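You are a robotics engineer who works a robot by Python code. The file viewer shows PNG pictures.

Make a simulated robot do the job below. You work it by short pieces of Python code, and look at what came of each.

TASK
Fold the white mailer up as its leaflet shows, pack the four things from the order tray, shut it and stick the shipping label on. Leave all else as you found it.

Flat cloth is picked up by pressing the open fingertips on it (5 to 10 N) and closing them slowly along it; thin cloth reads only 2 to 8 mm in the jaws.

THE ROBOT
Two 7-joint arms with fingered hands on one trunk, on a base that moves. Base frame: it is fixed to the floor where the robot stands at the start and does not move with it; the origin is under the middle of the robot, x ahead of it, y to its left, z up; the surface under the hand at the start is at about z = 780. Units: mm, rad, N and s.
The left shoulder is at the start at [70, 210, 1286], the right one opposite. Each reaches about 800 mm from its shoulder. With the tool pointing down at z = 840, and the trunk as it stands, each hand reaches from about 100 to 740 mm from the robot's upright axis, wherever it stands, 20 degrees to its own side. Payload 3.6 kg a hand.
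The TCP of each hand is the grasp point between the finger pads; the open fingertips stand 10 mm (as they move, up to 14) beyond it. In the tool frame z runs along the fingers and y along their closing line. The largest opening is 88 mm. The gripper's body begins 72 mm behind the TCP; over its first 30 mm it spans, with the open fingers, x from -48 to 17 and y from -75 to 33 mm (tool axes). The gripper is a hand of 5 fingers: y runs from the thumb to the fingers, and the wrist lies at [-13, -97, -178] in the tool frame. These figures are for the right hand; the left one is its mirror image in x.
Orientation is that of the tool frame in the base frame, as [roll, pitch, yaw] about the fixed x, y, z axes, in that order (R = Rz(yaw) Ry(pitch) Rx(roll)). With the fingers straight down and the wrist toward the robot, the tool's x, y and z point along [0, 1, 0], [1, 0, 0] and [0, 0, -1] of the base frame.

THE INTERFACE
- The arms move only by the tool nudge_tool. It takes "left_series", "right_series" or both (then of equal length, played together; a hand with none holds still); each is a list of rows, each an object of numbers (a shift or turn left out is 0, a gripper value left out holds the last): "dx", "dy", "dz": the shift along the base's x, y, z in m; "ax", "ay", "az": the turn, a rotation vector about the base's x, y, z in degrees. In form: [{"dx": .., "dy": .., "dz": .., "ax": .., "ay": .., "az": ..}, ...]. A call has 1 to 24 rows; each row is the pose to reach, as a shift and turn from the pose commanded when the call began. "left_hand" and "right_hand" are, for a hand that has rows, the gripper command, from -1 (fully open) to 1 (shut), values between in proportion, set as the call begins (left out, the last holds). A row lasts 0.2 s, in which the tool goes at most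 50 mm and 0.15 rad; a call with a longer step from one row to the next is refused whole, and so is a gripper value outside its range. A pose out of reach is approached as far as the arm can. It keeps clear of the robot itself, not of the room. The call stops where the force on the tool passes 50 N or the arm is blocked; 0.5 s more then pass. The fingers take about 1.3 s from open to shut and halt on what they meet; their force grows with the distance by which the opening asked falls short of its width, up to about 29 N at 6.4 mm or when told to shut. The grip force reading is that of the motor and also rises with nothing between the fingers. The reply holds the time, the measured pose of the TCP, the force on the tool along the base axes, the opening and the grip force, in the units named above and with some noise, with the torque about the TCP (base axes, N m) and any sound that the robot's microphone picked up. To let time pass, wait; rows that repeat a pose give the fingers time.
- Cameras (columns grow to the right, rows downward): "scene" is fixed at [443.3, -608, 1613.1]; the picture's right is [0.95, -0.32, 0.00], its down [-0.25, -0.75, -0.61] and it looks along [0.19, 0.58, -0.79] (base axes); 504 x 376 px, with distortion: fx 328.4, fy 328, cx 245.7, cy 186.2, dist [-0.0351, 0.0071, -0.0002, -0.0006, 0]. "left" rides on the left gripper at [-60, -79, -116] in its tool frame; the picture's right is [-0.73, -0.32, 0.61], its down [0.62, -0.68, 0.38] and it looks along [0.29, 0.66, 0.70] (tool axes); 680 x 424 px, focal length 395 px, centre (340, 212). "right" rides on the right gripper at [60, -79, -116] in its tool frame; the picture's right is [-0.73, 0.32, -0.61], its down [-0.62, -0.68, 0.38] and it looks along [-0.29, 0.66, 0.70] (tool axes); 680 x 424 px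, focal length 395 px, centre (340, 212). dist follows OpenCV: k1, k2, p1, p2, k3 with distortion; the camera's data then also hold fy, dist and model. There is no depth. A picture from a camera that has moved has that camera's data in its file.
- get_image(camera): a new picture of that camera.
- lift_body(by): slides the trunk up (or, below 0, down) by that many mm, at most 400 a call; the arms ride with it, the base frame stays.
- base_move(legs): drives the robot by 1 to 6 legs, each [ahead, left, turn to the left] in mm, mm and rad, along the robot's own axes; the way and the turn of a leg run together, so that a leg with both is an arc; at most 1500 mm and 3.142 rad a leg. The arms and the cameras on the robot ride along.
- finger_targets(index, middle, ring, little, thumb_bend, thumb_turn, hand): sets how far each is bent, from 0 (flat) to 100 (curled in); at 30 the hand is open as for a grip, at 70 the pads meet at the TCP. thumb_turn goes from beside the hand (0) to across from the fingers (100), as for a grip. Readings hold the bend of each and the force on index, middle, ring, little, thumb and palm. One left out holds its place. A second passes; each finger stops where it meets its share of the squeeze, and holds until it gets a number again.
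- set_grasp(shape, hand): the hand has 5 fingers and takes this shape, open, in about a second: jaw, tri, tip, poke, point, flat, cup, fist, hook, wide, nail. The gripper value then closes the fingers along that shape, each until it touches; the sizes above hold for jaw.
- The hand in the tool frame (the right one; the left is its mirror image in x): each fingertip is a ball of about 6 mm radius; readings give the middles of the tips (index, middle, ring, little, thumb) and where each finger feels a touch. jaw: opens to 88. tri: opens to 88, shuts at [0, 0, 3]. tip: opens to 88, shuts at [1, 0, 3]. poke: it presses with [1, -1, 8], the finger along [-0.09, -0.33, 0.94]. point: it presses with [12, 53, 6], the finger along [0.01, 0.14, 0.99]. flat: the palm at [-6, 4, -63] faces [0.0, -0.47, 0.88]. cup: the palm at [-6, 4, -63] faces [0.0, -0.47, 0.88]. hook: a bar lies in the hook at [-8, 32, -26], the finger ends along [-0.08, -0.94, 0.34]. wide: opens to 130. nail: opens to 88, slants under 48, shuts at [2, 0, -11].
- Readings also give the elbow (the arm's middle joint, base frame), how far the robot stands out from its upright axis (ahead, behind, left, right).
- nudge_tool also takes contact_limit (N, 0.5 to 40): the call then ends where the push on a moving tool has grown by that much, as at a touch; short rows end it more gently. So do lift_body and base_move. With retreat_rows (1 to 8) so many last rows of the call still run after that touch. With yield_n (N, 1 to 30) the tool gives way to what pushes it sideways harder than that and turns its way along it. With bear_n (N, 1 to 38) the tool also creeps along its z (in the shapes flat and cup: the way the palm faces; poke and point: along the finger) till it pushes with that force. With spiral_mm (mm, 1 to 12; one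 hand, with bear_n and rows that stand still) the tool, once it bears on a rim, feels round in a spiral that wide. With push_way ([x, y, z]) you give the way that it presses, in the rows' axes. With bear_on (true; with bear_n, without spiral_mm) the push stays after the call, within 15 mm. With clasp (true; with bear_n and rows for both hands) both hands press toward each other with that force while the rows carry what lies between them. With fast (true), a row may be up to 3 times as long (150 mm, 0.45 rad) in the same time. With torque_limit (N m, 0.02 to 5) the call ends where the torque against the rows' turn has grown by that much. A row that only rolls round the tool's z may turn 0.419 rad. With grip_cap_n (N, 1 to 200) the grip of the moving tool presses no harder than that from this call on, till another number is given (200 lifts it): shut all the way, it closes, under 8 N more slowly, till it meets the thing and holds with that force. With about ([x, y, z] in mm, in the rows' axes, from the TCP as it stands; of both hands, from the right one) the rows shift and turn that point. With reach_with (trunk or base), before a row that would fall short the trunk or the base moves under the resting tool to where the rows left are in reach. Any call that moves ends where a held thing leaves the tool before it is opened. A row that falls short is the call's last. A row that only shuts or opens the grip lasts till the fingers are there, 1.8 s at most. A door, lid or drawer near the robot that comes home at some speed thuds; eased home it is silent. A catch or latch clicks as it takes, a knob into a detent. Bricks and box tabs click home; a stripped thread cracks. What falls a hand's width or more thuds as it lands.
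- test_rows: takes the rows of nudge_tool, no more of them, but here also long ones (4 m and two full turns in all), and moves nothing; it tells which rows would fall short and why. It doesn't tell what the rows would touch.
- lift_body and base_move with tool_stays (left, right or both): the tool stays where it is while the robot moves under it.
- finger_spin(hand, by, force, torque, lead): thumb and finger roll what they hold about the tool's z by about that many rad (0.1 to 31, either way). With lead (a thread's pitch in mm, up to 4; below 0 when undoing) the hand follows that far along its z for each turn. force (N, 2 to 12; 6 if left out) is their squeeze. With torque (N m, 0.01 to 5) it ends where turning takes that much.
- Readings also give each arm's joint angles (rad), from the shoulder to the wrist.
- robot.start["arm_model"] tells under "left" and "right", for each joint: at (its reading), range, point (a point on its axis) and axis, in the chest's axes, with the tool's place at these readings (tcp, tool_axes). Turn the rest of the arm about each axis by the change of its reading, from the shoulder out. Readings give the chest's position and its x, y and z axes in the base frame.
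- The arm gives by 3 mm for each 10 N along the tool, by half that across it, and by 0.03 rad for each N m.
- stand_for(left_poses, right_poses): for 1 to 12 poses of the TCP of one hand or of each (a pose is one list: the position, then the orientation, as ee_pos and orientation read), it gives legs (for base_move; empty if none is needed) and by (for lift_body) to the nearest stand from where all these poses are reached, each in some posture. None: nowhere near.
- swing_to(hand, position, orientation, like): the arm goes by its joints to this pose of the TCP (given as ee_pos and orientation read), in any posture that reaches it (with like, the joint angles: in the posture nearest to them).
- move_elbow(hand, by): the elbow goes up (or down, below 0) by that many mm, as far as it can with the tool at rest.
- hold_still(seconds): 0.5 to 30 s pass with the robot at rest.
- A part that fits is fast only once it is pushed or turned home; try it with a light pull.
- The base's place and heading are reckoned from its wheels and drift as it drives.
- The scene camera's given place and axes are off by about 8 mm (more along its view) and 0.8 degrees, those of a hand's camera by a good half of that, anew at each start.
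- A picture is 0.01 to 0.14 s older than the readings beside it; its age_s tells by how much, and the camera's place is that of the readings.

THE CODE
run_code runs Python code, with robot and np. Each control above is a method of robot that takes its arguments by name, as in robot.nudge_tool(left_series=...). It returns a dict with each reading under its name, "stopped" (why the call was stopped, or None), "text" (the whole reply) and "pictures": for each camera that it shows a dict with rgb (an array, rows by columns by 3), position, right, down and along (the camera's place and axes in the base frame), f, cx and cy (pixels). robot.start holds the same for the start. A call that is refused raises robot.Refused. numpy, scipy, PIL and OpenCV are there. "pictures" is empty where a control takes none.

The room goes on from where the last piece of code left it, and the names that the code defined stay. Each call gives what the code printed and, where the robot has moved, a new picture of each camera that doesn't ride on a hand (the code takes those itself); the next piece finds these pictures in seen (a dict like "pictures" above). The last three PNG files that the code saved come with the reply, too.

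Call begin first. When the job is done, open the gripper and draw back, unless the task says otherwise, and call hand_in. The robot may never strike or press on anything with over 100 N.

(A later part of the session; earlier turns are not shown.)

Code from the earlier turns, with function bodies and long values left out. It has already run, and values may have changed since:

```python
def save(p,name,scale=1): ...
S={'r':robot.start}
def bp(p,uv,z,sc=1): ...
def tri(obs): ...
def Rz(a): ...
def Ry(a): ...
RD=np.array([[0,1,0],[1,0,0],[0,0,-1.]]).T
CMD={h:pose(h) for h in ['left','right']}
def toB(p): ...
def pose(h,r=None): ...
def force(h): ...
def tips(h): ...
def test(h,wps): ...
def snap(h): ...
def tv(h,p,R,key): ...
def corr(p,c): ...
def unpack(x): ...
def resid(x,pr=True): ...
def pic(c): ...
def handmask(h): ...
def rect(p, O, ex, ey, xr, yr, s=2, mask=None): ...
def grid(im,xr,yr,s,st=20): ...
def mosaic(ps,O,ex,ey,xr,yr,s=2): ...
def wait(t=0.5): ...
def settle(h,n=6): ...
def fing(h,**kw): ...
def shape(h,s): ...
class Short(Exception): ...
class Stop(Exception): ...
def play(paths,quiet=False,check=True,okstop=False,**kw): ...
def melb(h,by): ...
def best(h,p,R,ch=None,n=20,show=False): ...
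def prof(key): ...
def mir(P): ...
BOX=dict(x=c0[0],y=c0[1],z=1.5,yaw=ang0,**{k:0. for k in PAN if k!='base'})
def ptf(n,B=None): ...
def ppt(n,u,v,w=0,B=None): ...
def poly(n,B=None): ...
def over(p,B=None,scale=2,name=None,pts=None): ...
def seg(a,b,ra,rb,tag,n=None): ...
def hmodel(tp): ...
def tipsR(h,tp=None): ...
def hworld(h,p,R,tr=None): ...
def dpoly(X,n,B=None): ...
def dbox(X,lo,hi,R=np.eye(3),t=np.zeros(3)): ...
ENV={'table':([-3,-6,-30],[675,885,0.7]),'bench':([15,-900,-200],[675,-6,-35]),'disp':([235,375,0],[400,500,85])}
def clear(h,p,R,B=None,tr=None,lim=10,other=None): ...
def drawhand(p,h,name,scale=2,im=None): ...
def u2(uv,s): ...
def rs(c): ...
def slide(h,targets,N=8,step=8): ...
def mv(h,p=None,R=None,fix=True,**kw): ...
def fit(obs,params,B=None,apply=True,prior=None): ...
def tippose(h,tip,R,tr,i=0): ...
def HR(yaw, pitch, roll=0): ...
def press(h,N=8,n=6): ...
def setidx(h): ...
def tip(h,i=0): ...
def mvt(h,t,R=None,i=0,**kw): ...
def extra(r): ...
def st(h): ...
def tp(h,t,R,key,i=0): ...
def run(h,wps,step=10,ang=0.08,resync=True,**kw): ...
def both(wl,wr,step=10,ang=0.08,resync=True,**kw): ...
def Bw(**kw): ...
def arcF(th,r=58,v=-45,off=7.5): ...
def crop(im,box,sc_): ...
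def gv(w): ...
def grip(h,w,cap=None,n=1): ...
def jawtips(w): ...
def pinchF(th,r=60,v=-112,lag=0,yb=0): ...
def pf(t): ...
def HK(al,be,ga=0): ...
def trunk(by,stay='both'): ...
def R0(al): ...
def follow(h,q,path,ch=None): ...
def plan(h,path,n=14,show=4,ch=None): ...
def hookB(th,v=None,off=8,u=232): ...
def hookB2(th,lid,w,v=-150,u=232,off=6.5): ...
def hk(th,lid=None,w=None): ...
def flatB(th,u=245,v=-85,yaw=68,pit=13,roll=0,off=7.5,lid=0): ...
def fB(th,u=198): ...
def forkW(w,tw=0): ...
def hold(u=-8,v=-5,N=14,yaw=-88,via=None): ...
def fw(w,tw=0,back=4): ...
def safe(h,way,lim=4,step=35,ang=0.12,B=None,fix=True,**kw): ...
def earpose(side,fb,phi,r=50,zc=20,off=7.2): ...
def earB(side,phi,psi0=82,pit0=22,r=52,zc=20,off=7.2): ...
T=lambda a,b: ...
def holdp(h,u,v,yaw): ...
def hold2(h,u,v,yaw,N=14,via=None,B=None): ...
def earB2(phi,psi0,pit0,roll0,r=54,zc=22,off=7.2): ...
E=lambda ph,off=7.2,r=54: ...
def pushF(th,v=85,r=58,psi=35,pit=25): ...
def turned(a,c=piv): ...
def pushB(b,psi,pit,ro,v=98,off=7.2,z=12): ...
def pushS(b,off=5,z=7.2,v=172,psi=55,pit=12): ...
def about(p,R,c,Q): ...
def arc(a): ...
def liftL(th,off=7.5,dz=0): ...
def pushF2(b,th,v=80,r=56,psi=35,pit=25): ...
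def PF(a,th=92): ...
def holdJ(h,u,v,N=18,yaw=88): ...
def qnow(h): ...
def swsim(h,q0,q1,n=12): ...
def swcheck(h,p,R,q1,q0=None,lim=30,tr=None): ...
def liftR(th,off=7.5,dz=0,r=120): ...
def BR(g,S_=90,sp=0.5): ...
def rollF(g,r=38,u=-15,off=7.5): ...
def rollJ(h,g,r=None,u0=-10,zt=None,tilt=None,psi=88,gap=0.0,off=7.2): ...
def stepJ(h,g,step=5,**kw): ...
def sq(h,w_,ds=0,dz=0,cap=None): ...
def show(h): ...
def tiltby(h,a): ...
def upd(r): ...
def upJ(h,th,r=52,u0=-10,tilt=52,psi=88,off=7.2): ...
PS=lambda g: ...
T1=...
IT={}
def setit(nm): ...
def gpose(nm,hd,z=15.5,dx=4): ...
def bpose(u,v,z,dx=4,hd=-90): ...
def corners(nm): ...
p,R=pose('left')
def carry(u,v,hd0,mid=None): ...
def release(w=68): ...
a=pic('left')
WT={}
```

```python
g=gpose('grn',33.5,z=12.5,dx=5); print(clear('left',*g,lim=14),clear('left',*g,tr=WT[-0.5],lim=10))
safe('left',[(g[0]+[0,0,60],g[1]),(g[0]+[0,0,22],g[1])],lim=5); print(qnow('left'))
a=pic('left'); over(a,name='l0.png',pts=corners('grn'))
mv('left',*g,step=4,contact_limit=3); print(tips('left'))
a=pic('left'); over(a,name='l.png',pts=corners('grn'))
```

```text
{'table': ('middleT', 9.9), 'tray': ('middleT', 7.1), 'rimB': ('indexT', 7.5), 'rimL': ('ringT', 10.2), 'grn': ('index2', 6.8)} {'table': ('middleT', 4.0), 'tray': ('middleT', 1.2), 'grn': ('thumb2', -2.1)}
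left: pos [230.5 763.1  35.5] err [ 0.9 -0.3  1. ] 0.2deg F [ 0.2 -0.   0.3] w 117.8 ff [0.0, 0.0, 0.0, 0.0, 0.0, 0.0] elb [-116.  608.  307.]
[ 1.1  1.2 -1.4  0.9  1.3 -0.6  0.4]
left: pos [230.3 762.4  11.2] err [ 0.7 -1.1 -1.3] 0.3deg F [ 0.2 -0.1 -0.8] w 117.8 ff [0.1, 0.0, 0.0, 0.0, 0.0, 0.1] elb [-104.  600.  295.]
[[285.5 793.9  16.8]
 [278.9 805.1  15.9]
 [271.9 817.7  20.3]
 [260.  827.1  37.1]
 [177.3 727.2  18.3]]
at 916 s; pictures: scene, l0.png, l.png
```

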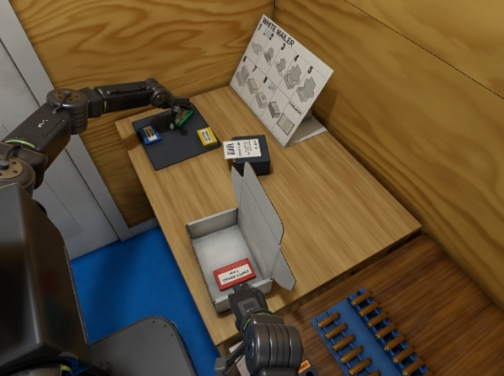

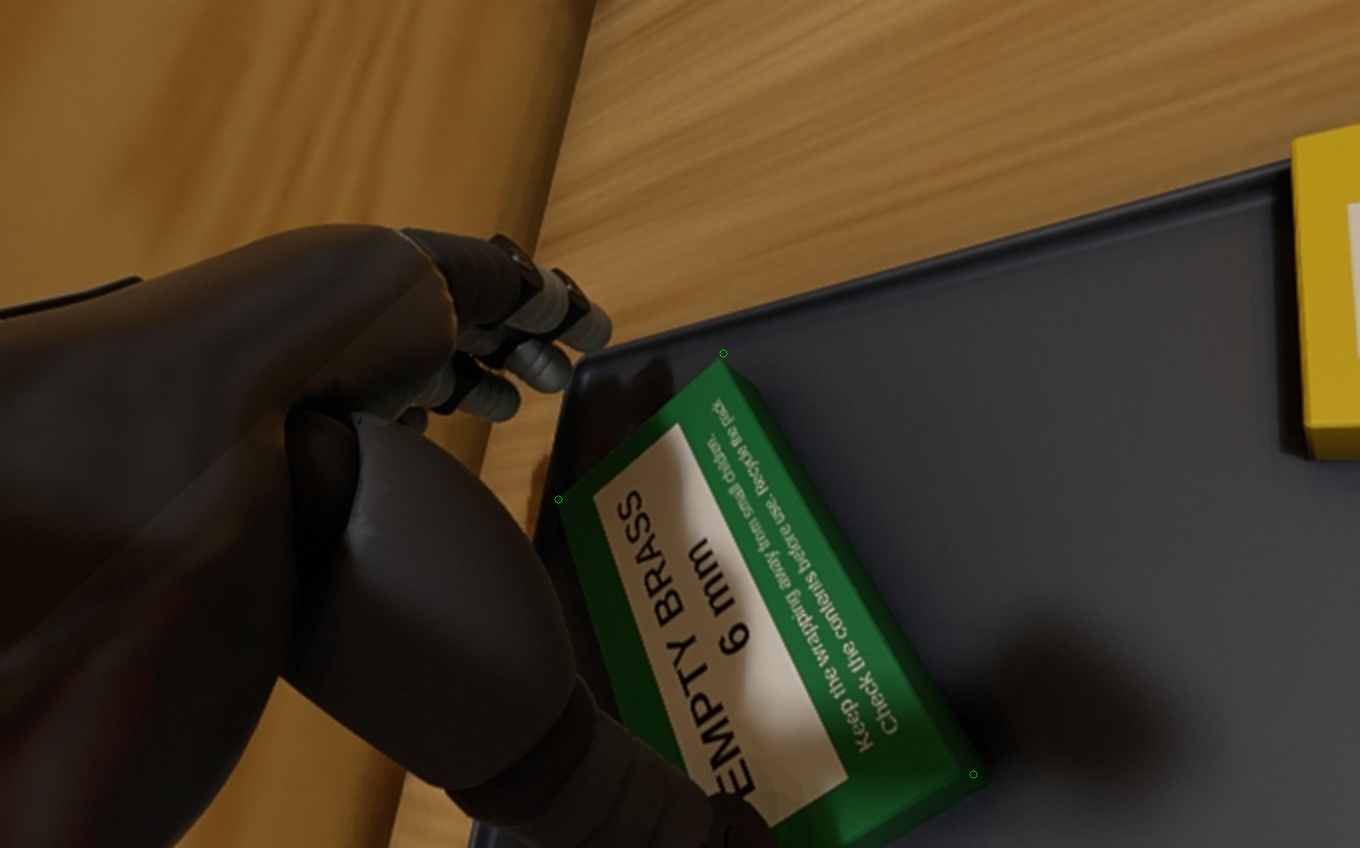

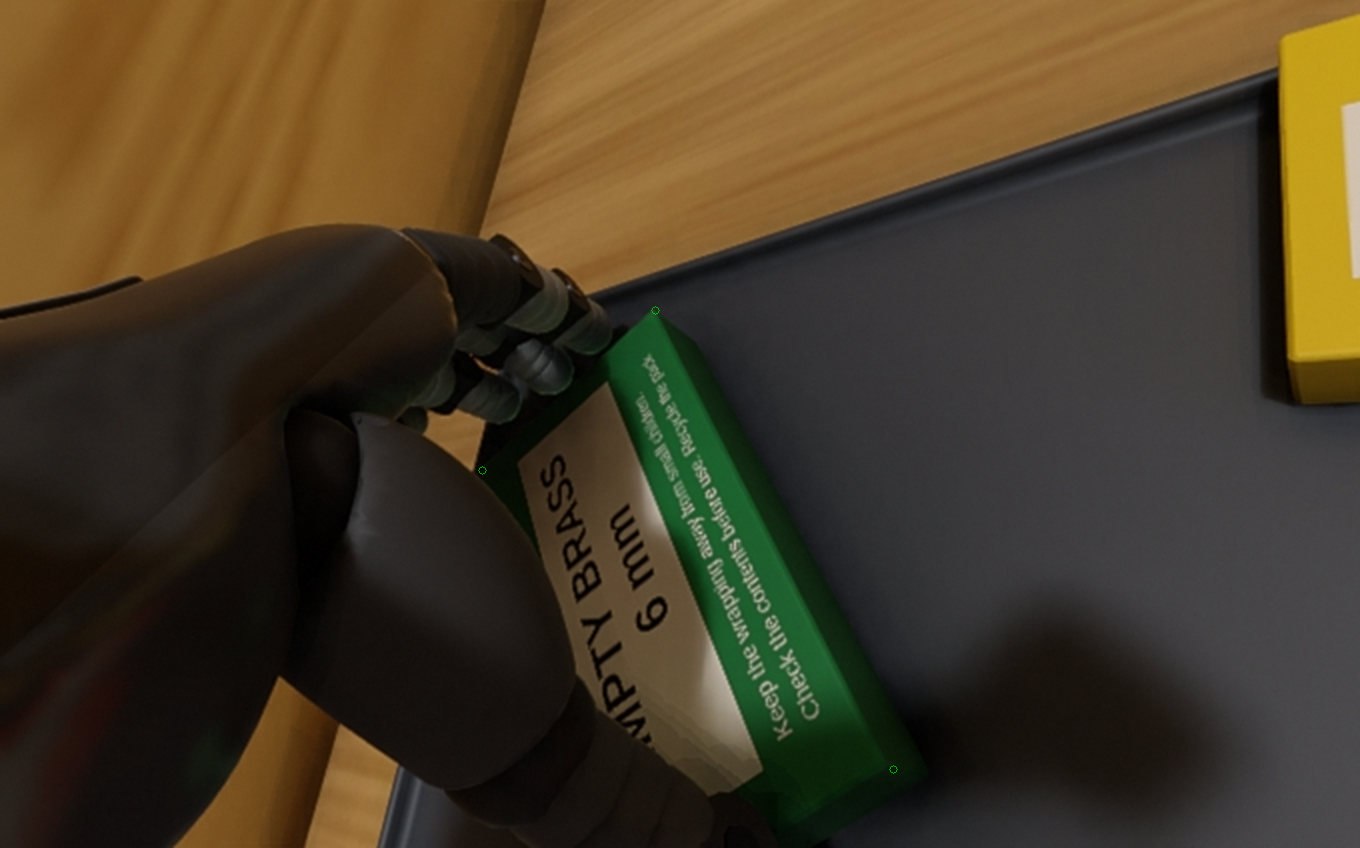

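```python
p,R=pose('left'); run('left',[(p+[0,0,1],R)],step=2)
grip('left',0,cap=14,n=1); wait(0.7); print(tips('left').round(), S['r']['left_finger forces'],force('left'))
p,R=pose('left'); z0=p[2]; rel=R.T@(np.r_[IT['grn']['c'][:2],p[2]]-p); print(rel)
run('left',[(p+[0,0,25],R)],step=6); st('left'); save(pic('left'),'l0.png',2)
del ENV['grn']
R2=Rz(72)@RD; p2=np.array([172,660,z0])-R2@rel
safe('left',[(p2+[0,0,25],R2)],lim=4,step=15)
mv('left',p2-[0,0,3],R2,step=3,contact_limit=2.5,okstop=True); wait(0.5); st('left')
```

```text
left: pos [229.9 762.1  11.2] err [-0.4 -0.2 -1. ] 0.0deg F [0.1 0.2 0.4] w 117.8 ff [0.0, 0.0, 0.0, 0.0, 0.0, 0.1] elb [-104.  600.  295.]
   grip left 95.6 14.2 [10.7, 4.5, 1.6, 0.0, 18.5, 0.0] F [-1.  -0.4  2.7] 
[[277. 786.  14.]
 [267. 797.  12.]
 [259. 810.  15.]
 [246. 817.  30.]
 [183. 729.  16.]] [10.4, 4.6, 2.0, 0.1, 17.5, 0.1] [-0.4 -0.4  2.8]
[ 6.4  1.8 -0. ]
left: pos [231.  763.9  37.9] err [ 2.   2.6 -1.7] 0.2deg F [-0.2 -0.1 -2. ] w 93.4 ff [10.8, 4.8, 2.6, 0.1, 18.3, 0.0] elb [-115.  607.  308.]
   tips [278.  789.   37.2] ff [10.8, 4.8, 2.6, 0.1, 18.3, 0.0] touch [[-5.7, 48.3, -5.6], [9.0, 47.5, 2.1], [22.7, 47.2, -3.0], None, [-0.2, -52.6, -4.8]] mean 
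left: pos [178.1 656.7  40.2] err [0. 0. 0.] 0.0deg F [ 0.4  0.1 -0.3] w 95.1 ff [10.8, 4.8, 3.6, 0.0, 19.2, 0.0] elb [-137.  620.  316.]
  >> stopped in row 10 (left hand): the force on the tool changed by as much as was asked; the commanded pose now lies on the row's line, as far along as the tool got
STOPPED: stopped in row 10 (left hand): the force on the tool changed by as much as was asked; the commanded pose now lies on the row's line, as far along as the tool got
left: pos [176.  656.2  16.4] err [0. 0. 0.] 0.0deg F [-0.   0.5 -0.5] w 93.4 ff [10.0, 4.5, 4.4, 0.1, 17.9, 0.1] elb [-130.  615.  311.]
   tips [197.1 705.6  14.8] ff [10.1, 4.5, 4.2, 0.1, 17.8, 0.0] touch [[-5.3, 48.2, -4.6], [9.4, 47.7, 2.8], [23.7, 47.9, -1.4], None, [-0.4, -51.6, -5.4]] mean [0.4 0.1 0.8]
at 927 s; pictures: scene, l0.png
```

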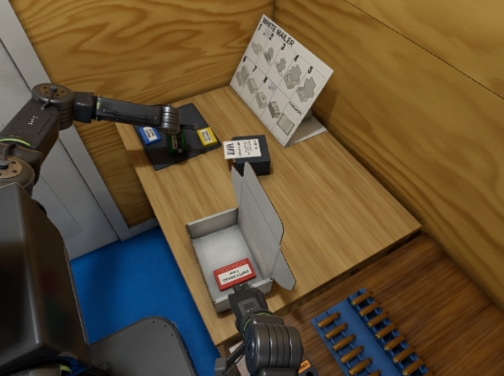

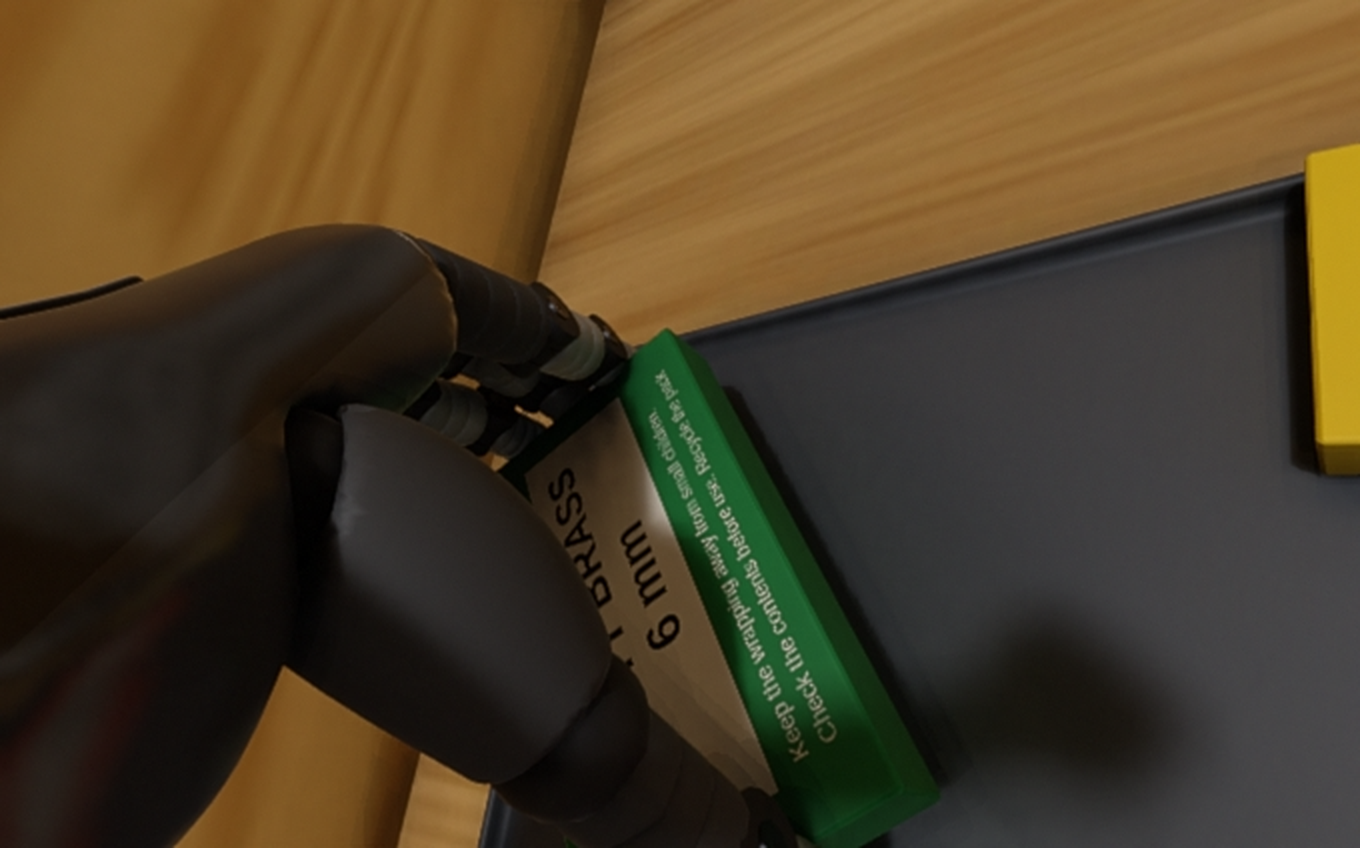

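```python
upd(robot.nudge_tool(left_series=[{}]*4,left_hand=-0.8)); 
p,R=pose('left'); run('left',[(p+[0,0,25],R)],step=6); run('left',[(np.array([150,660,100.]),Rz(5)@RD)],step=25,ang=0.12)
shape('left','jaw'); grip('left',76,n=2)
IT['grn'].update(c=np.array([171,659,19.]),ang=72); setit('grn')
T4=pic('left'); over(T4,name='l.png',pts=np.r_[corners('grn'),corners('yel')])
```

```text
left: pos [177.  657.4  39.2] err [ 1.1  1.1 -1.9] 0.0deg F [-0.1  0.3 -0.9] w 117.5 ff [0.0, 0.0, 0.1, 0.0, 0.0, 0.0] elb [-141.  620.  314.]
left: pos [149.5 660.5 100.6] err [-0.5  0.5  0.6] 0.4deg F [0.1 0.2 1. ] w 117.5 ff [0.0, 0.0, 0.0, 0.1, 0.1, 0.0] elb [-229.  640.  369.]
   grip left 74.9 0.0 [0.0, 0.0, 0.1, 0.0, 0.1, 0.0] F [0.9 0.6 0.1]
at 935 s; pictures: scene, l.png
```

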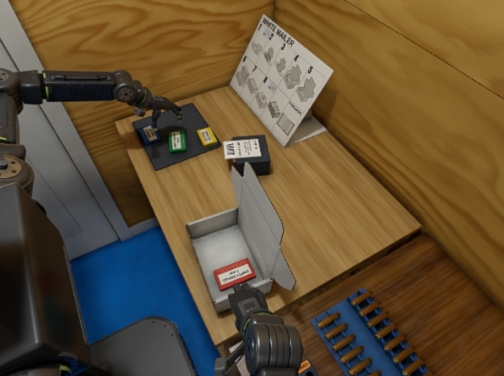

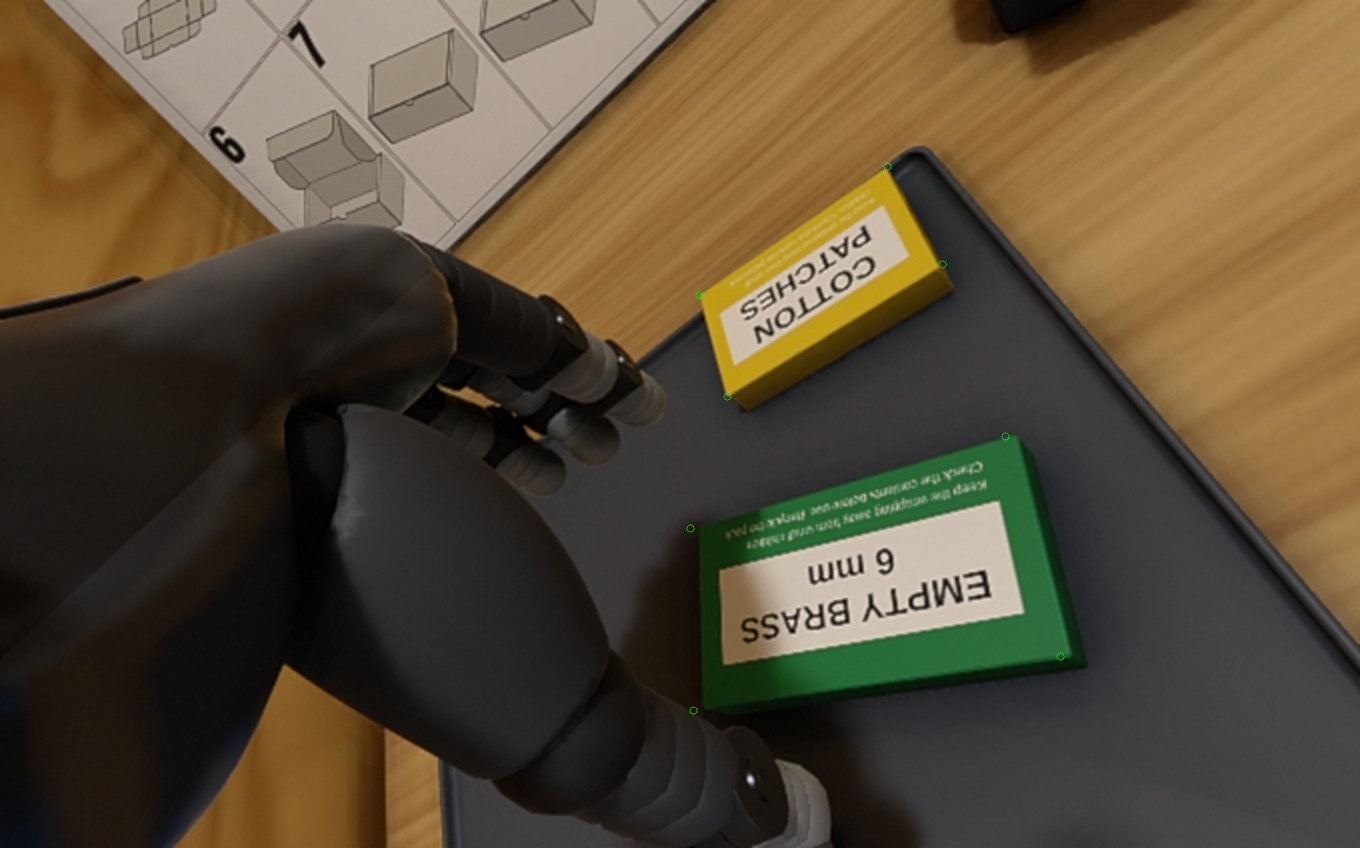

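```python
C=np.array([bp(T4,u,19.5,2) for u in [(698,523),(1016,434),(1073,657),(704,708)]]); c=C.mean(0); lo=(C[0]-C[1]+C[3]-C[2]); ang=np.degrees(np.arctan2(lo[1],lo[0])); print(c,ang)
IT['grn'].update(c=c,ang=ang); setit('grn')
def pick(nm,hd,z=15.8,cap=14):
    g=gpose(nm,hd,z=z); print(clear('left',*g,lim=8))
    safe('left',[(g[0]+[0,0,60],g[1]),(g[0]+[0,0,22],g[1])],lim=4)
    mv('left',*g,step=4,contact_limit=3); print(tips('left')[:,2])
    grip('left',0,cap=cap,n=1); wait(0.7); print(tips('left')[:,2], S['r']['left_finger forces'],force('left'))
    p,R=pose('left'); S['zg']=p[2]; run('left',[(p+[0,0,25],R)],step=6); st('left'); save(pic('left'),'l0.png',2); del ENV[nm]
pick('grn',ang-90)
```

```text
[170.1 656.   19.5] 71.39545547666445
{'table': ('indexT', 4.8), 'tray': ('indexT', 2.0)}
left: pos [168.7 650.5  37. ] err [-0.1 -1.7 -0.8] 0.3deg F [ 0.3 -0.1 -0.2] w 74.9 ff [0.1, 0.0, 0.1, 0.0, 0.0, 0.0] elb [-179.  635.  335.]
left: pos [168.1 651.6  16.2] err [-0.8 -0.7  0.4] 0.3deg F [-0.9 -0.2 -0.4] w 74.9 ff [0.1, 0.0, 0.1, 0.0, 0.0, 0.1] elb [-175.  630.  324.]
[12.4 12.6 16.2 29.9 14.7]
   grip left 56.2 7.0 [0.7, 0.0, 0.1, 0.0, 0.5, 0.1] F [-0.8  0.9  0.9] 
[12.5 12.1 15.5 26.1 13.3] [7.8, 4.2, 1.3, 0.0, 13.0, 0.0] [ 0.7 -0.3  0. ]
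left: pos [166.9 652.7  41.6] err [-1.3  1.3  0.7] 0.0deg F [ 0.7 -0.8 -0.7] w 50.0 ff [7.7, 4.3, 1.4, 0.1, 13.3, 0.1] elb [-183.  640.  336.]
   tips [194.2 638.5  38.2] ff [7.7, 4.3, 1.4, 0.1, 13.3, 0.1] touch [[-5.2, 27.4, 3.1], [8.7, 26.8, 2.9], [22.4, 25.8, 0.1], None, [-0.4, -28.8, 3.0]] mean
at 944 s; pictures: scene, l0.png
```

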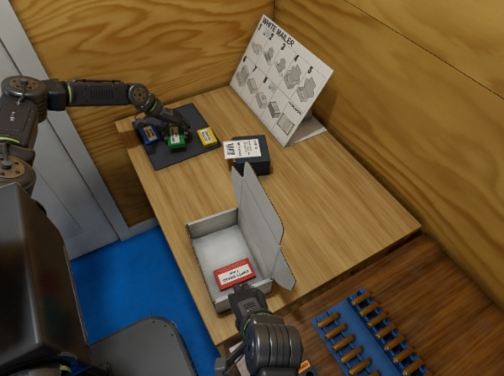

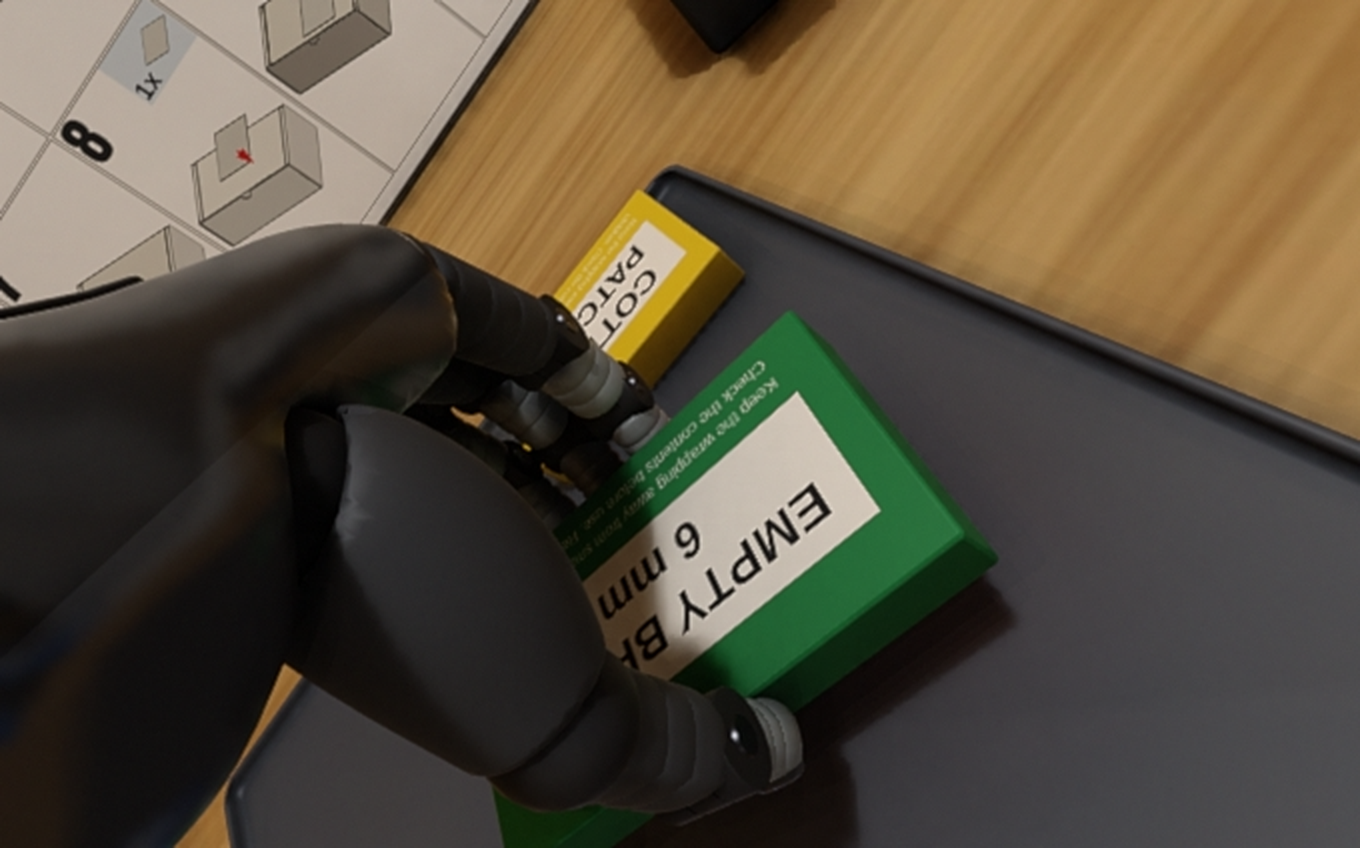

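```python
def place(nm,u,v,zf,hd0,w,th):
    carry(u,v,hd0); zt=S['zg']-4+zf
    safe('left',[bpose(u,v,zt+14)],lim=2,step=15)
    r=mv('left',*bpose(u,v,zt-4),step=3,contact_limit=2.5,okstop=True); wait(0.5); st('left'); print('z',pose('left')[0][2],'expected',zt)
    a=pic('left'); save(a,'l0.png',2)
    IT[nm].update(c=ppt('base',u,v),ang=BOX['yaw'],z=zf+th,z0=zf)
    if abs(pose('left')[0][2]-zt)>4: raise Stop('height')
    release(w); setit(nm); a=pic('left'); over(a,name='l.png',pts=corners(nm)); return a
a=place('grn',9,41,2.7,-19,66,15.5)
```

```text
left: pos [125.6 202.9 125.4] err [-0.7 -0.8  0.4] 0.1deg F [ 0.2  0.7 -1.2] w 49.5 ff [7.0, 4.5, 1.9, 0.0, 13.4, 0.0] elb [-19. 539. 306.]
left: pos [128.2 204.2  28.7] err [1.9 0.6 0.1] 0.2deg F [-0.5 -0.6 -1.4] w 49.0 ff [7.5, 4.1, 1.6, 0.1, 13.2, 0.0] elb [-28. 527. 264.]
  >> stopped in row 7 (left hand): the force on the tool changed by as much as was asked; the commanded pose now lies on the row's line, as far along as the tool got
STOPPED: stopped in row 7 (left hand): the force on the tool changed by as much as was asked; the commanded pose now lies on the row's line, as far along as the tool got
left: pos [125.7 201.8  15.5] err [0. 0. 0.] 0.0deg F [-0.4 -0.2 -1.3] w 49.0 ff [7.4, 4.1, 1.8, 0.0, 13.1, 0.0] elb [-28. 522. 260.]
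   tips [117.4 172.9  12.2] ff [7.2, 4.1, 1.8, 0.0, 13.2, 0.0] touch [[-4.9, 27.0, 3.0], [9.0, 26.0, 3.1], [23.1, 26.0, 0.4], None, [0.0, -28.5, 2.3]] mean [-0.2 -0.  -0.3]
z 15.5 expected 14.599999999999977
   grip left 66.4 0.0 [0.1, 0.8, 0.0, 0.0, 0.0, 0.1] F [-0.4  0.6 -0.3] 
left: pos [126.1 201.3  39.4] err [ 0.4 -0.7 -1.3] 0.1deg F [ 0.1 -1.2 -0.1] w 66.1 ff [0.0, 0.1, 0.0, 0.1, 0.0, 0.0] elb [-25. 526. 270.]
left: pos [125.5 202.3 123.5] err [-0.3  0.3 -1.5] 0.1deg F [0.3 0.7 0.6] w 66.1 ff [0.0, 0.0, 0.1, 0.0, 0.0, 0.0] elb [-20. 536. 306.]
at 961 s; pictures: scene, l0.png, l.png
```

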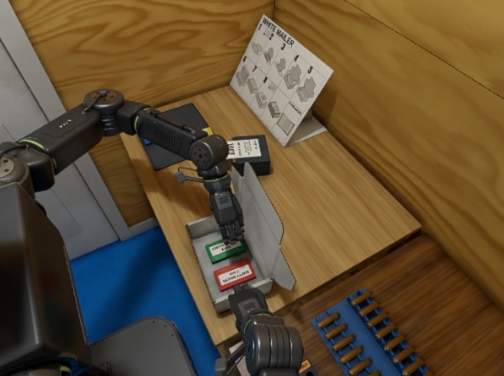

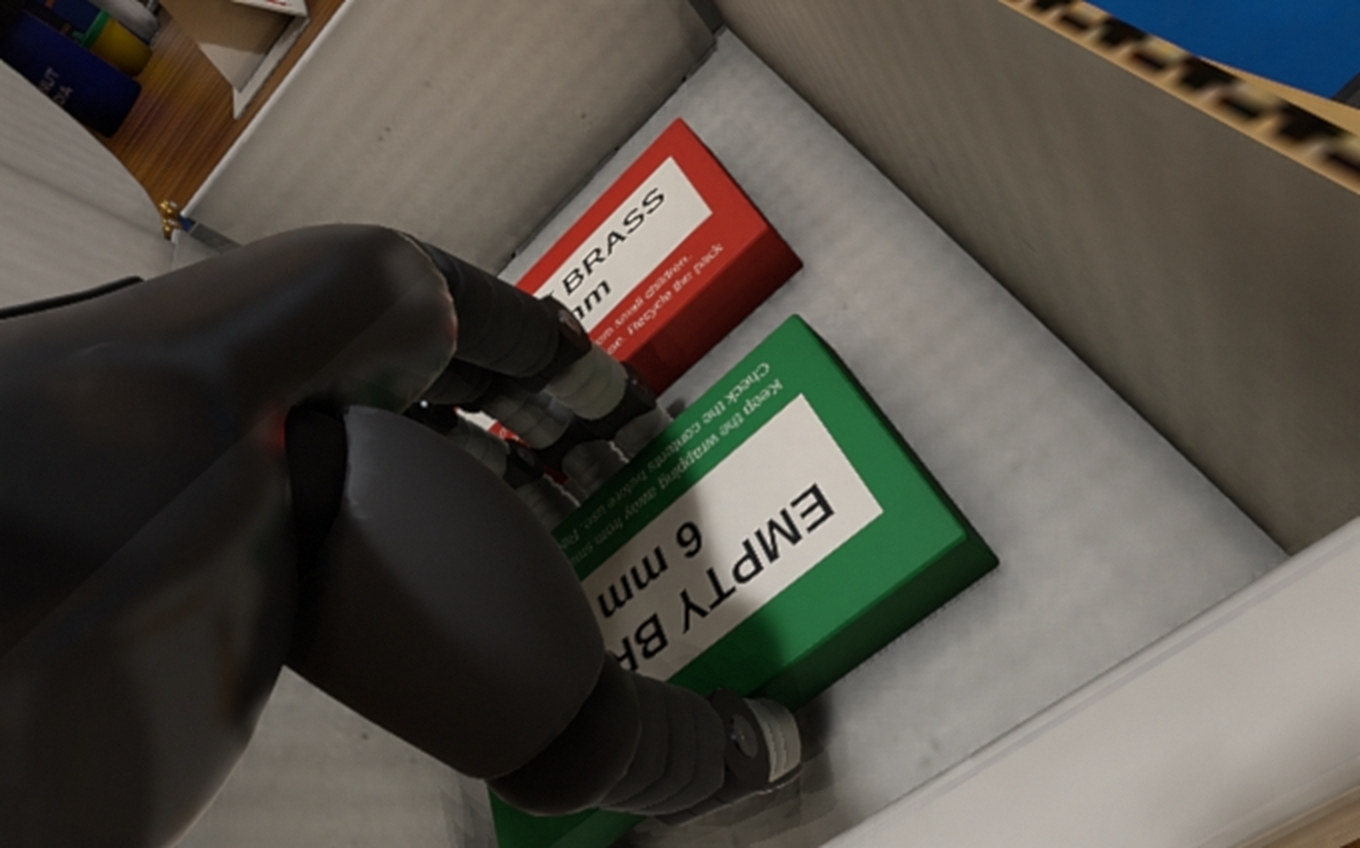

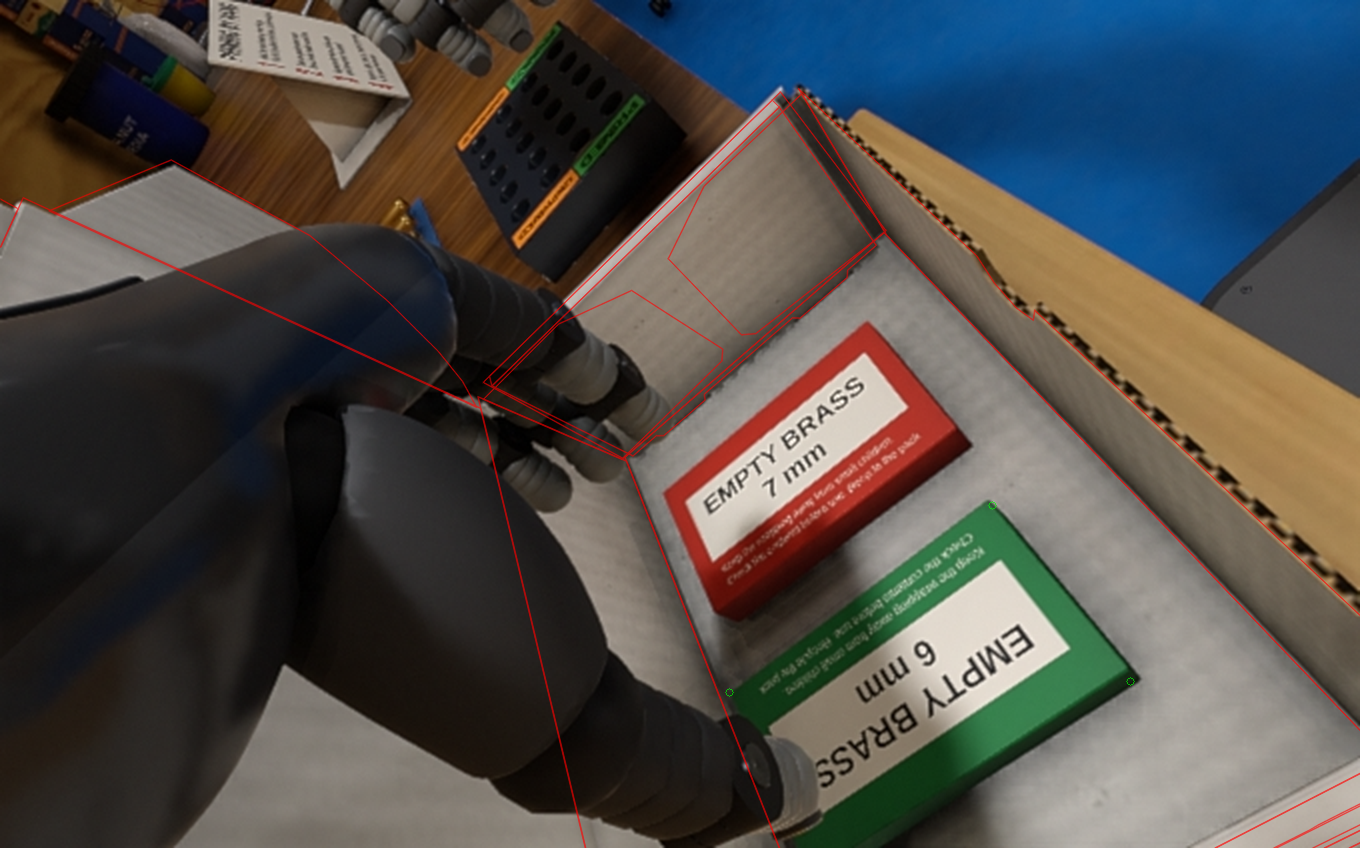

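```python
def back(tg):
    safe('left',[bpose(-12,90,130),bpose(-12,170,130,hd=-75),(np.array([115,500,130.]),Rz(-15)@RD),tg],lim=6)
back((np.array([70,770,75.]),Rz(15)@Ry(10)@RD)); grip('left',80,n=2); print(qnow('left'))
T5=pic('left'); over(T5,name='t5.png',pts=corners('blu'))
safe('left',[(np.array([100,760,45.]),Rz(60)@Ry(-5)@RD)],lim=6); print(qnow('left'))
T6=pic('left'); over(T6,name='t6.png',pts=corners('blu'))
```

```text
left: pos [ 70.1 770.   74.8] err [ 0.1  0.  -0.2] 0.3deg F [ 0.7 -0.5  0.6] w 66.1 ff [0.0, 0.1, 0.0, 0.0, 0.0, 0.0] elb [-244.  641.  375.]
   grip left 79.1 0.1 [0.0, 0.0, 0.0, 0.0, 0.0, 0.0] F [-0.8 -0.8  0.5] 
[ 1.   1.7 -1.4  1.3  1.8 -0.7 -0.1]
left: pos [ 99.1 760.2  45. ] err [0. 0. 0.] 0.0deg F [-0.5 -1.1 -0.5] w 79.1 ff [0.1, 0.0, 0.0, 0.0, 0.0, 0.1] elb [-222.  641.  359.]
[ 0.9  1.6 -1.4  1.6  0.7 -0.9  1.6]
at 971 s; pictures: scene, t5.png, t6.png
```

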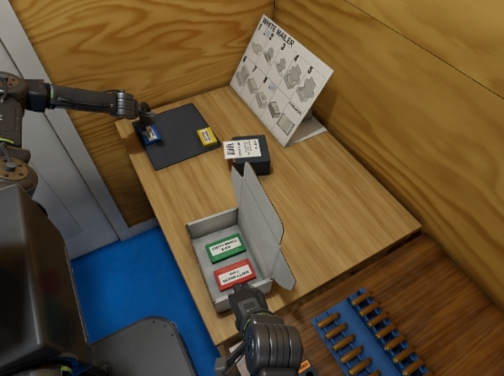

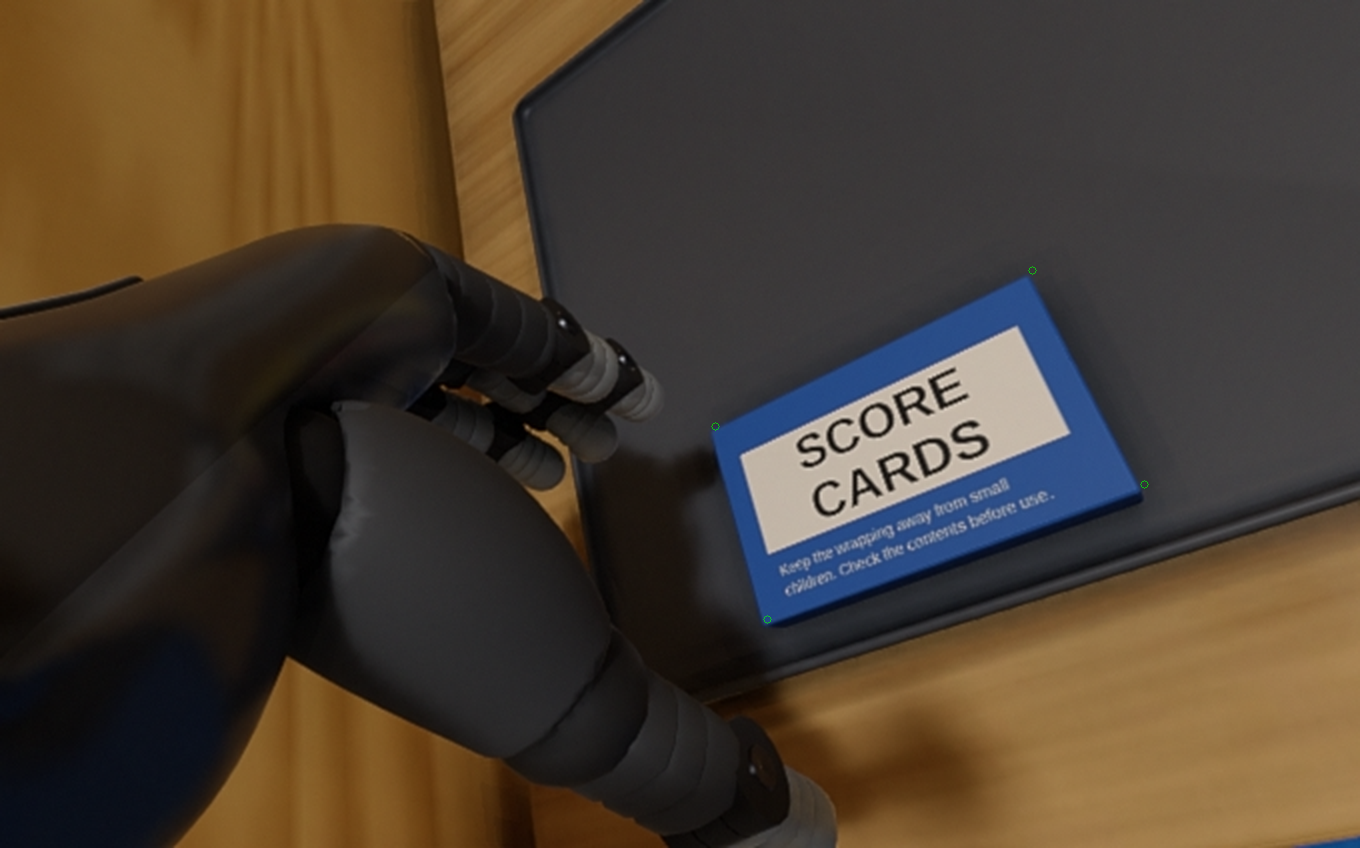

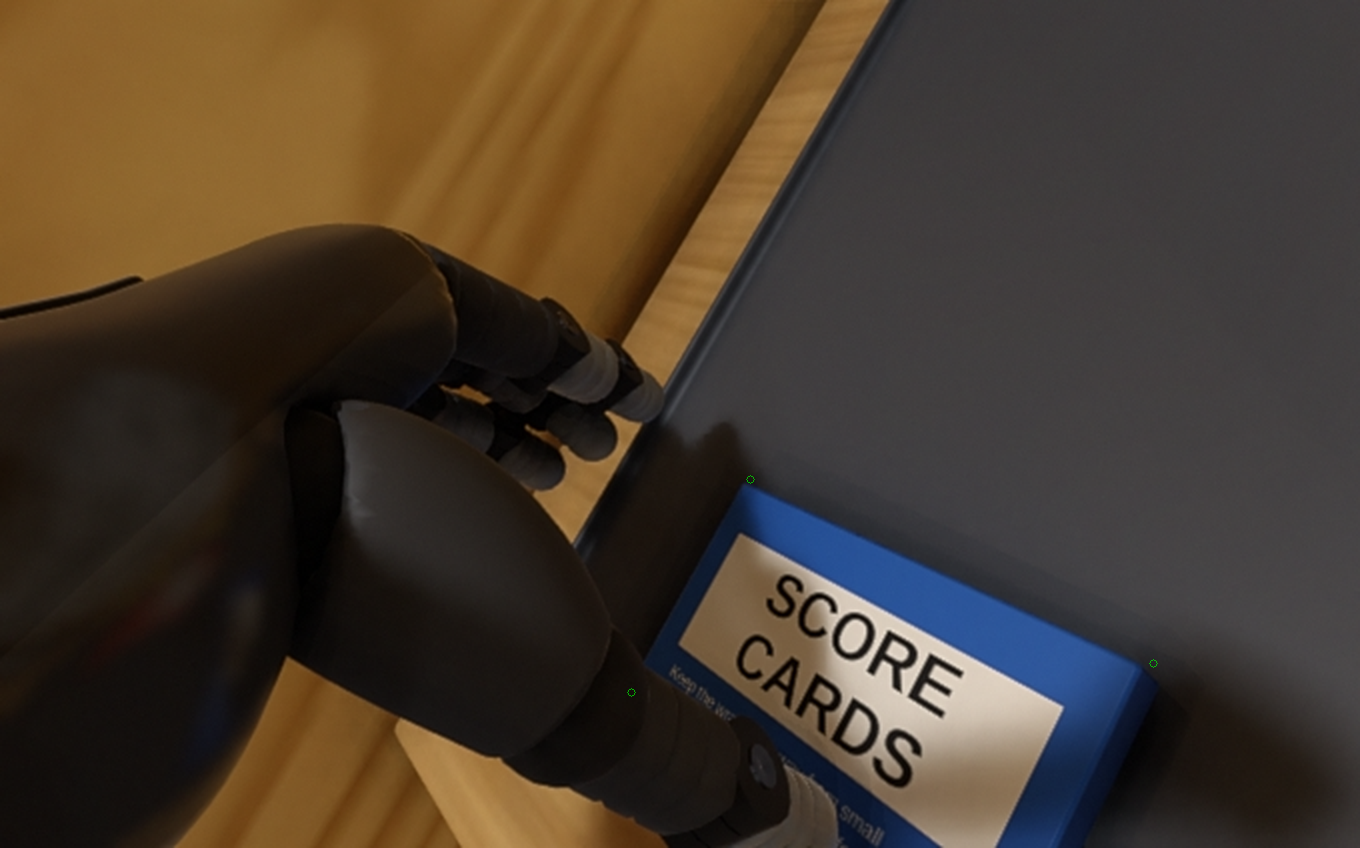

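```python
for ob in [[(T5,(1030,276)),(T6,(1139,668)),(T1,(700,484))],[(T5,(712,431)),(T6,(746,485))]]: print(tri([(p,u2(u,2)) for p,u in ob]))
C=np.array([bp(T5,u,16.5,2) for u in [(712,431),(1030,276),(1141,489),(768,622)]]); c=C.mean(0); lo=C[0]-C[1]+C[3]-C[2]; print(c,np.degrees(np.arctan2(lo[1],lo[0])),np.linalg.norm(lo)/2)
IT['blu'].update(c=c,z=17); setit('blu')
p,R=pose('left'); run('left',[(np.array([100,745,70.]),Rz(80)@RD)],step=20)
shape('left','wide'); upd(robot.nudge_tool(left_series=[{}]*3,left_hand=-0.66)); wait(0.5); print(S['r']['left_grip_width'],tipsR('left').round(1).tolist())
g=gpose('blu',89.5,z=13,dx=6); print(clear('left',*g,lim=14)); CMD['left']=pose('left'); test('left',[(g[0]+[0,0,30],g[1]),g]); print(qnow('left'))
```

```text
(array([121.8, 696.5,  14.4]), [0.1, 1.0, 1.0])
(array([121.6, 785.8,  15. ]), [0.4, 0.4])
[ 93.7 740.7  16.5] 89.7132460251534 88.39227616454428
left: pos [102.  746.1  69.3] err [ 2.   1.1 -0.7] 0.2deg F [ 0.7 -0.   0.1] w 79.1 ff [0.0, 0.0, 0.0, 0.0, 0.1, 0.0] elb [-206.  639.  349.]
108.0 [[5.0, 60.2, -4.1], [-9.0, 59.4, -2.4], [-22.6, 61.0, -6.8], [-35.5, 55.5, -21.1], [1.1, -59.7, -3.9]]
{'table': ('middleT', 8.0), 'tray': ('middleT', 5.2), 'rimF': ('ringT', 11.4), 'blu': ('thumb2', 8.5)}
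every row is in reach
[ 0.9  1.5 -1.3  1.6  0.9 -1.2  1.7]
at 977 s; pictures: scene
```

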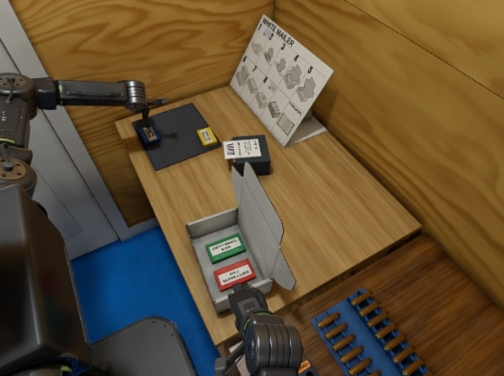

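```python
IT['blu']['z']=15; IT['blu']['c']=np.array([94.3,741,15.]); setit('blu')
g=gpose('blu',89.5,z=12.5,dx=6)
safe('left',[(g[0]+[0,0,22],g[1])],lim=4)
mv('left',*g,step=4,contact_limit=3); print(tips('left').round())
grip('left',0,cap=12,n=1); wait(0.7); print(tips('left').round(), S['r']['left_finger forces'],force('left'))
p,R=pose('left'); S['zg']=p[2]; run('left',[(p+[0,0,25],R)],step=6); wait(0.5); st('left'); save(pic('left'),'l0.png',2); del ENV['blu']
```

```text
left: pos [100.2 741.3  34.6] err [-0.1  0.3  0.1] 0.3deg F [ 0.3 -0.9 -0.1] w 108.0 ff [0.0, 0.0, 0.0, 0.0, 0.1, 0.0] elb [-180.  636.  331.]
left: pos [ 99.9 742.   11.2] err [-0.4  1.  -1.3] 0.2deg F [-0.7  0.4 -0.2] w 108.0 ff [0.0, 0.0, 0.0, 0.1, 0.0, 0.0] elb [-174.  630.  320.]
[[105. 802.  16.]
 [ 91. 801.  14.]
 [ 78. 803.  18.]
 [ 65. 799.  34.]
 [101. 682.  15.]]
   grip left 86.1 6.0 [0.9, 2.6, 0.0, 0.1, 1.3, 0.0] F [0.1 1.3 2.8] 
[[107. 787.  10.]
 [ 92. 786.  11.]
 [ 79. 786.  14.]
 [ 66. 779.  27.]
 [102. 686.  14.]] [6.5, 5.3, 1.2, 0.1, 15.0, 0.0] [-0.7 -1.3  3.7]
left: pos [ 99.9 740.2  36.3] err [-1.5  0.6 -2.7] 0.3deg F [-0.5 -0.  -0.1] w 78.0 ff [5.8, 4.5, 1.3, 0.0, 11.2, 0.0] elb [-187.  636.  333.]
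   tips [105.1 786.7  34.4] ff [5.9, 4.3, 1.2, 0.0, 11.1, 0.0] touch [[-4.4, 41.8, -2.8], [9.1, 42.0, 2.9], [22.6, 41.0, 1.4], None, [-0.8, -47.8, -0.9]] mean [-0.1  0.1 -0.3]
at 985 s; pictures: scene, l0.png
```

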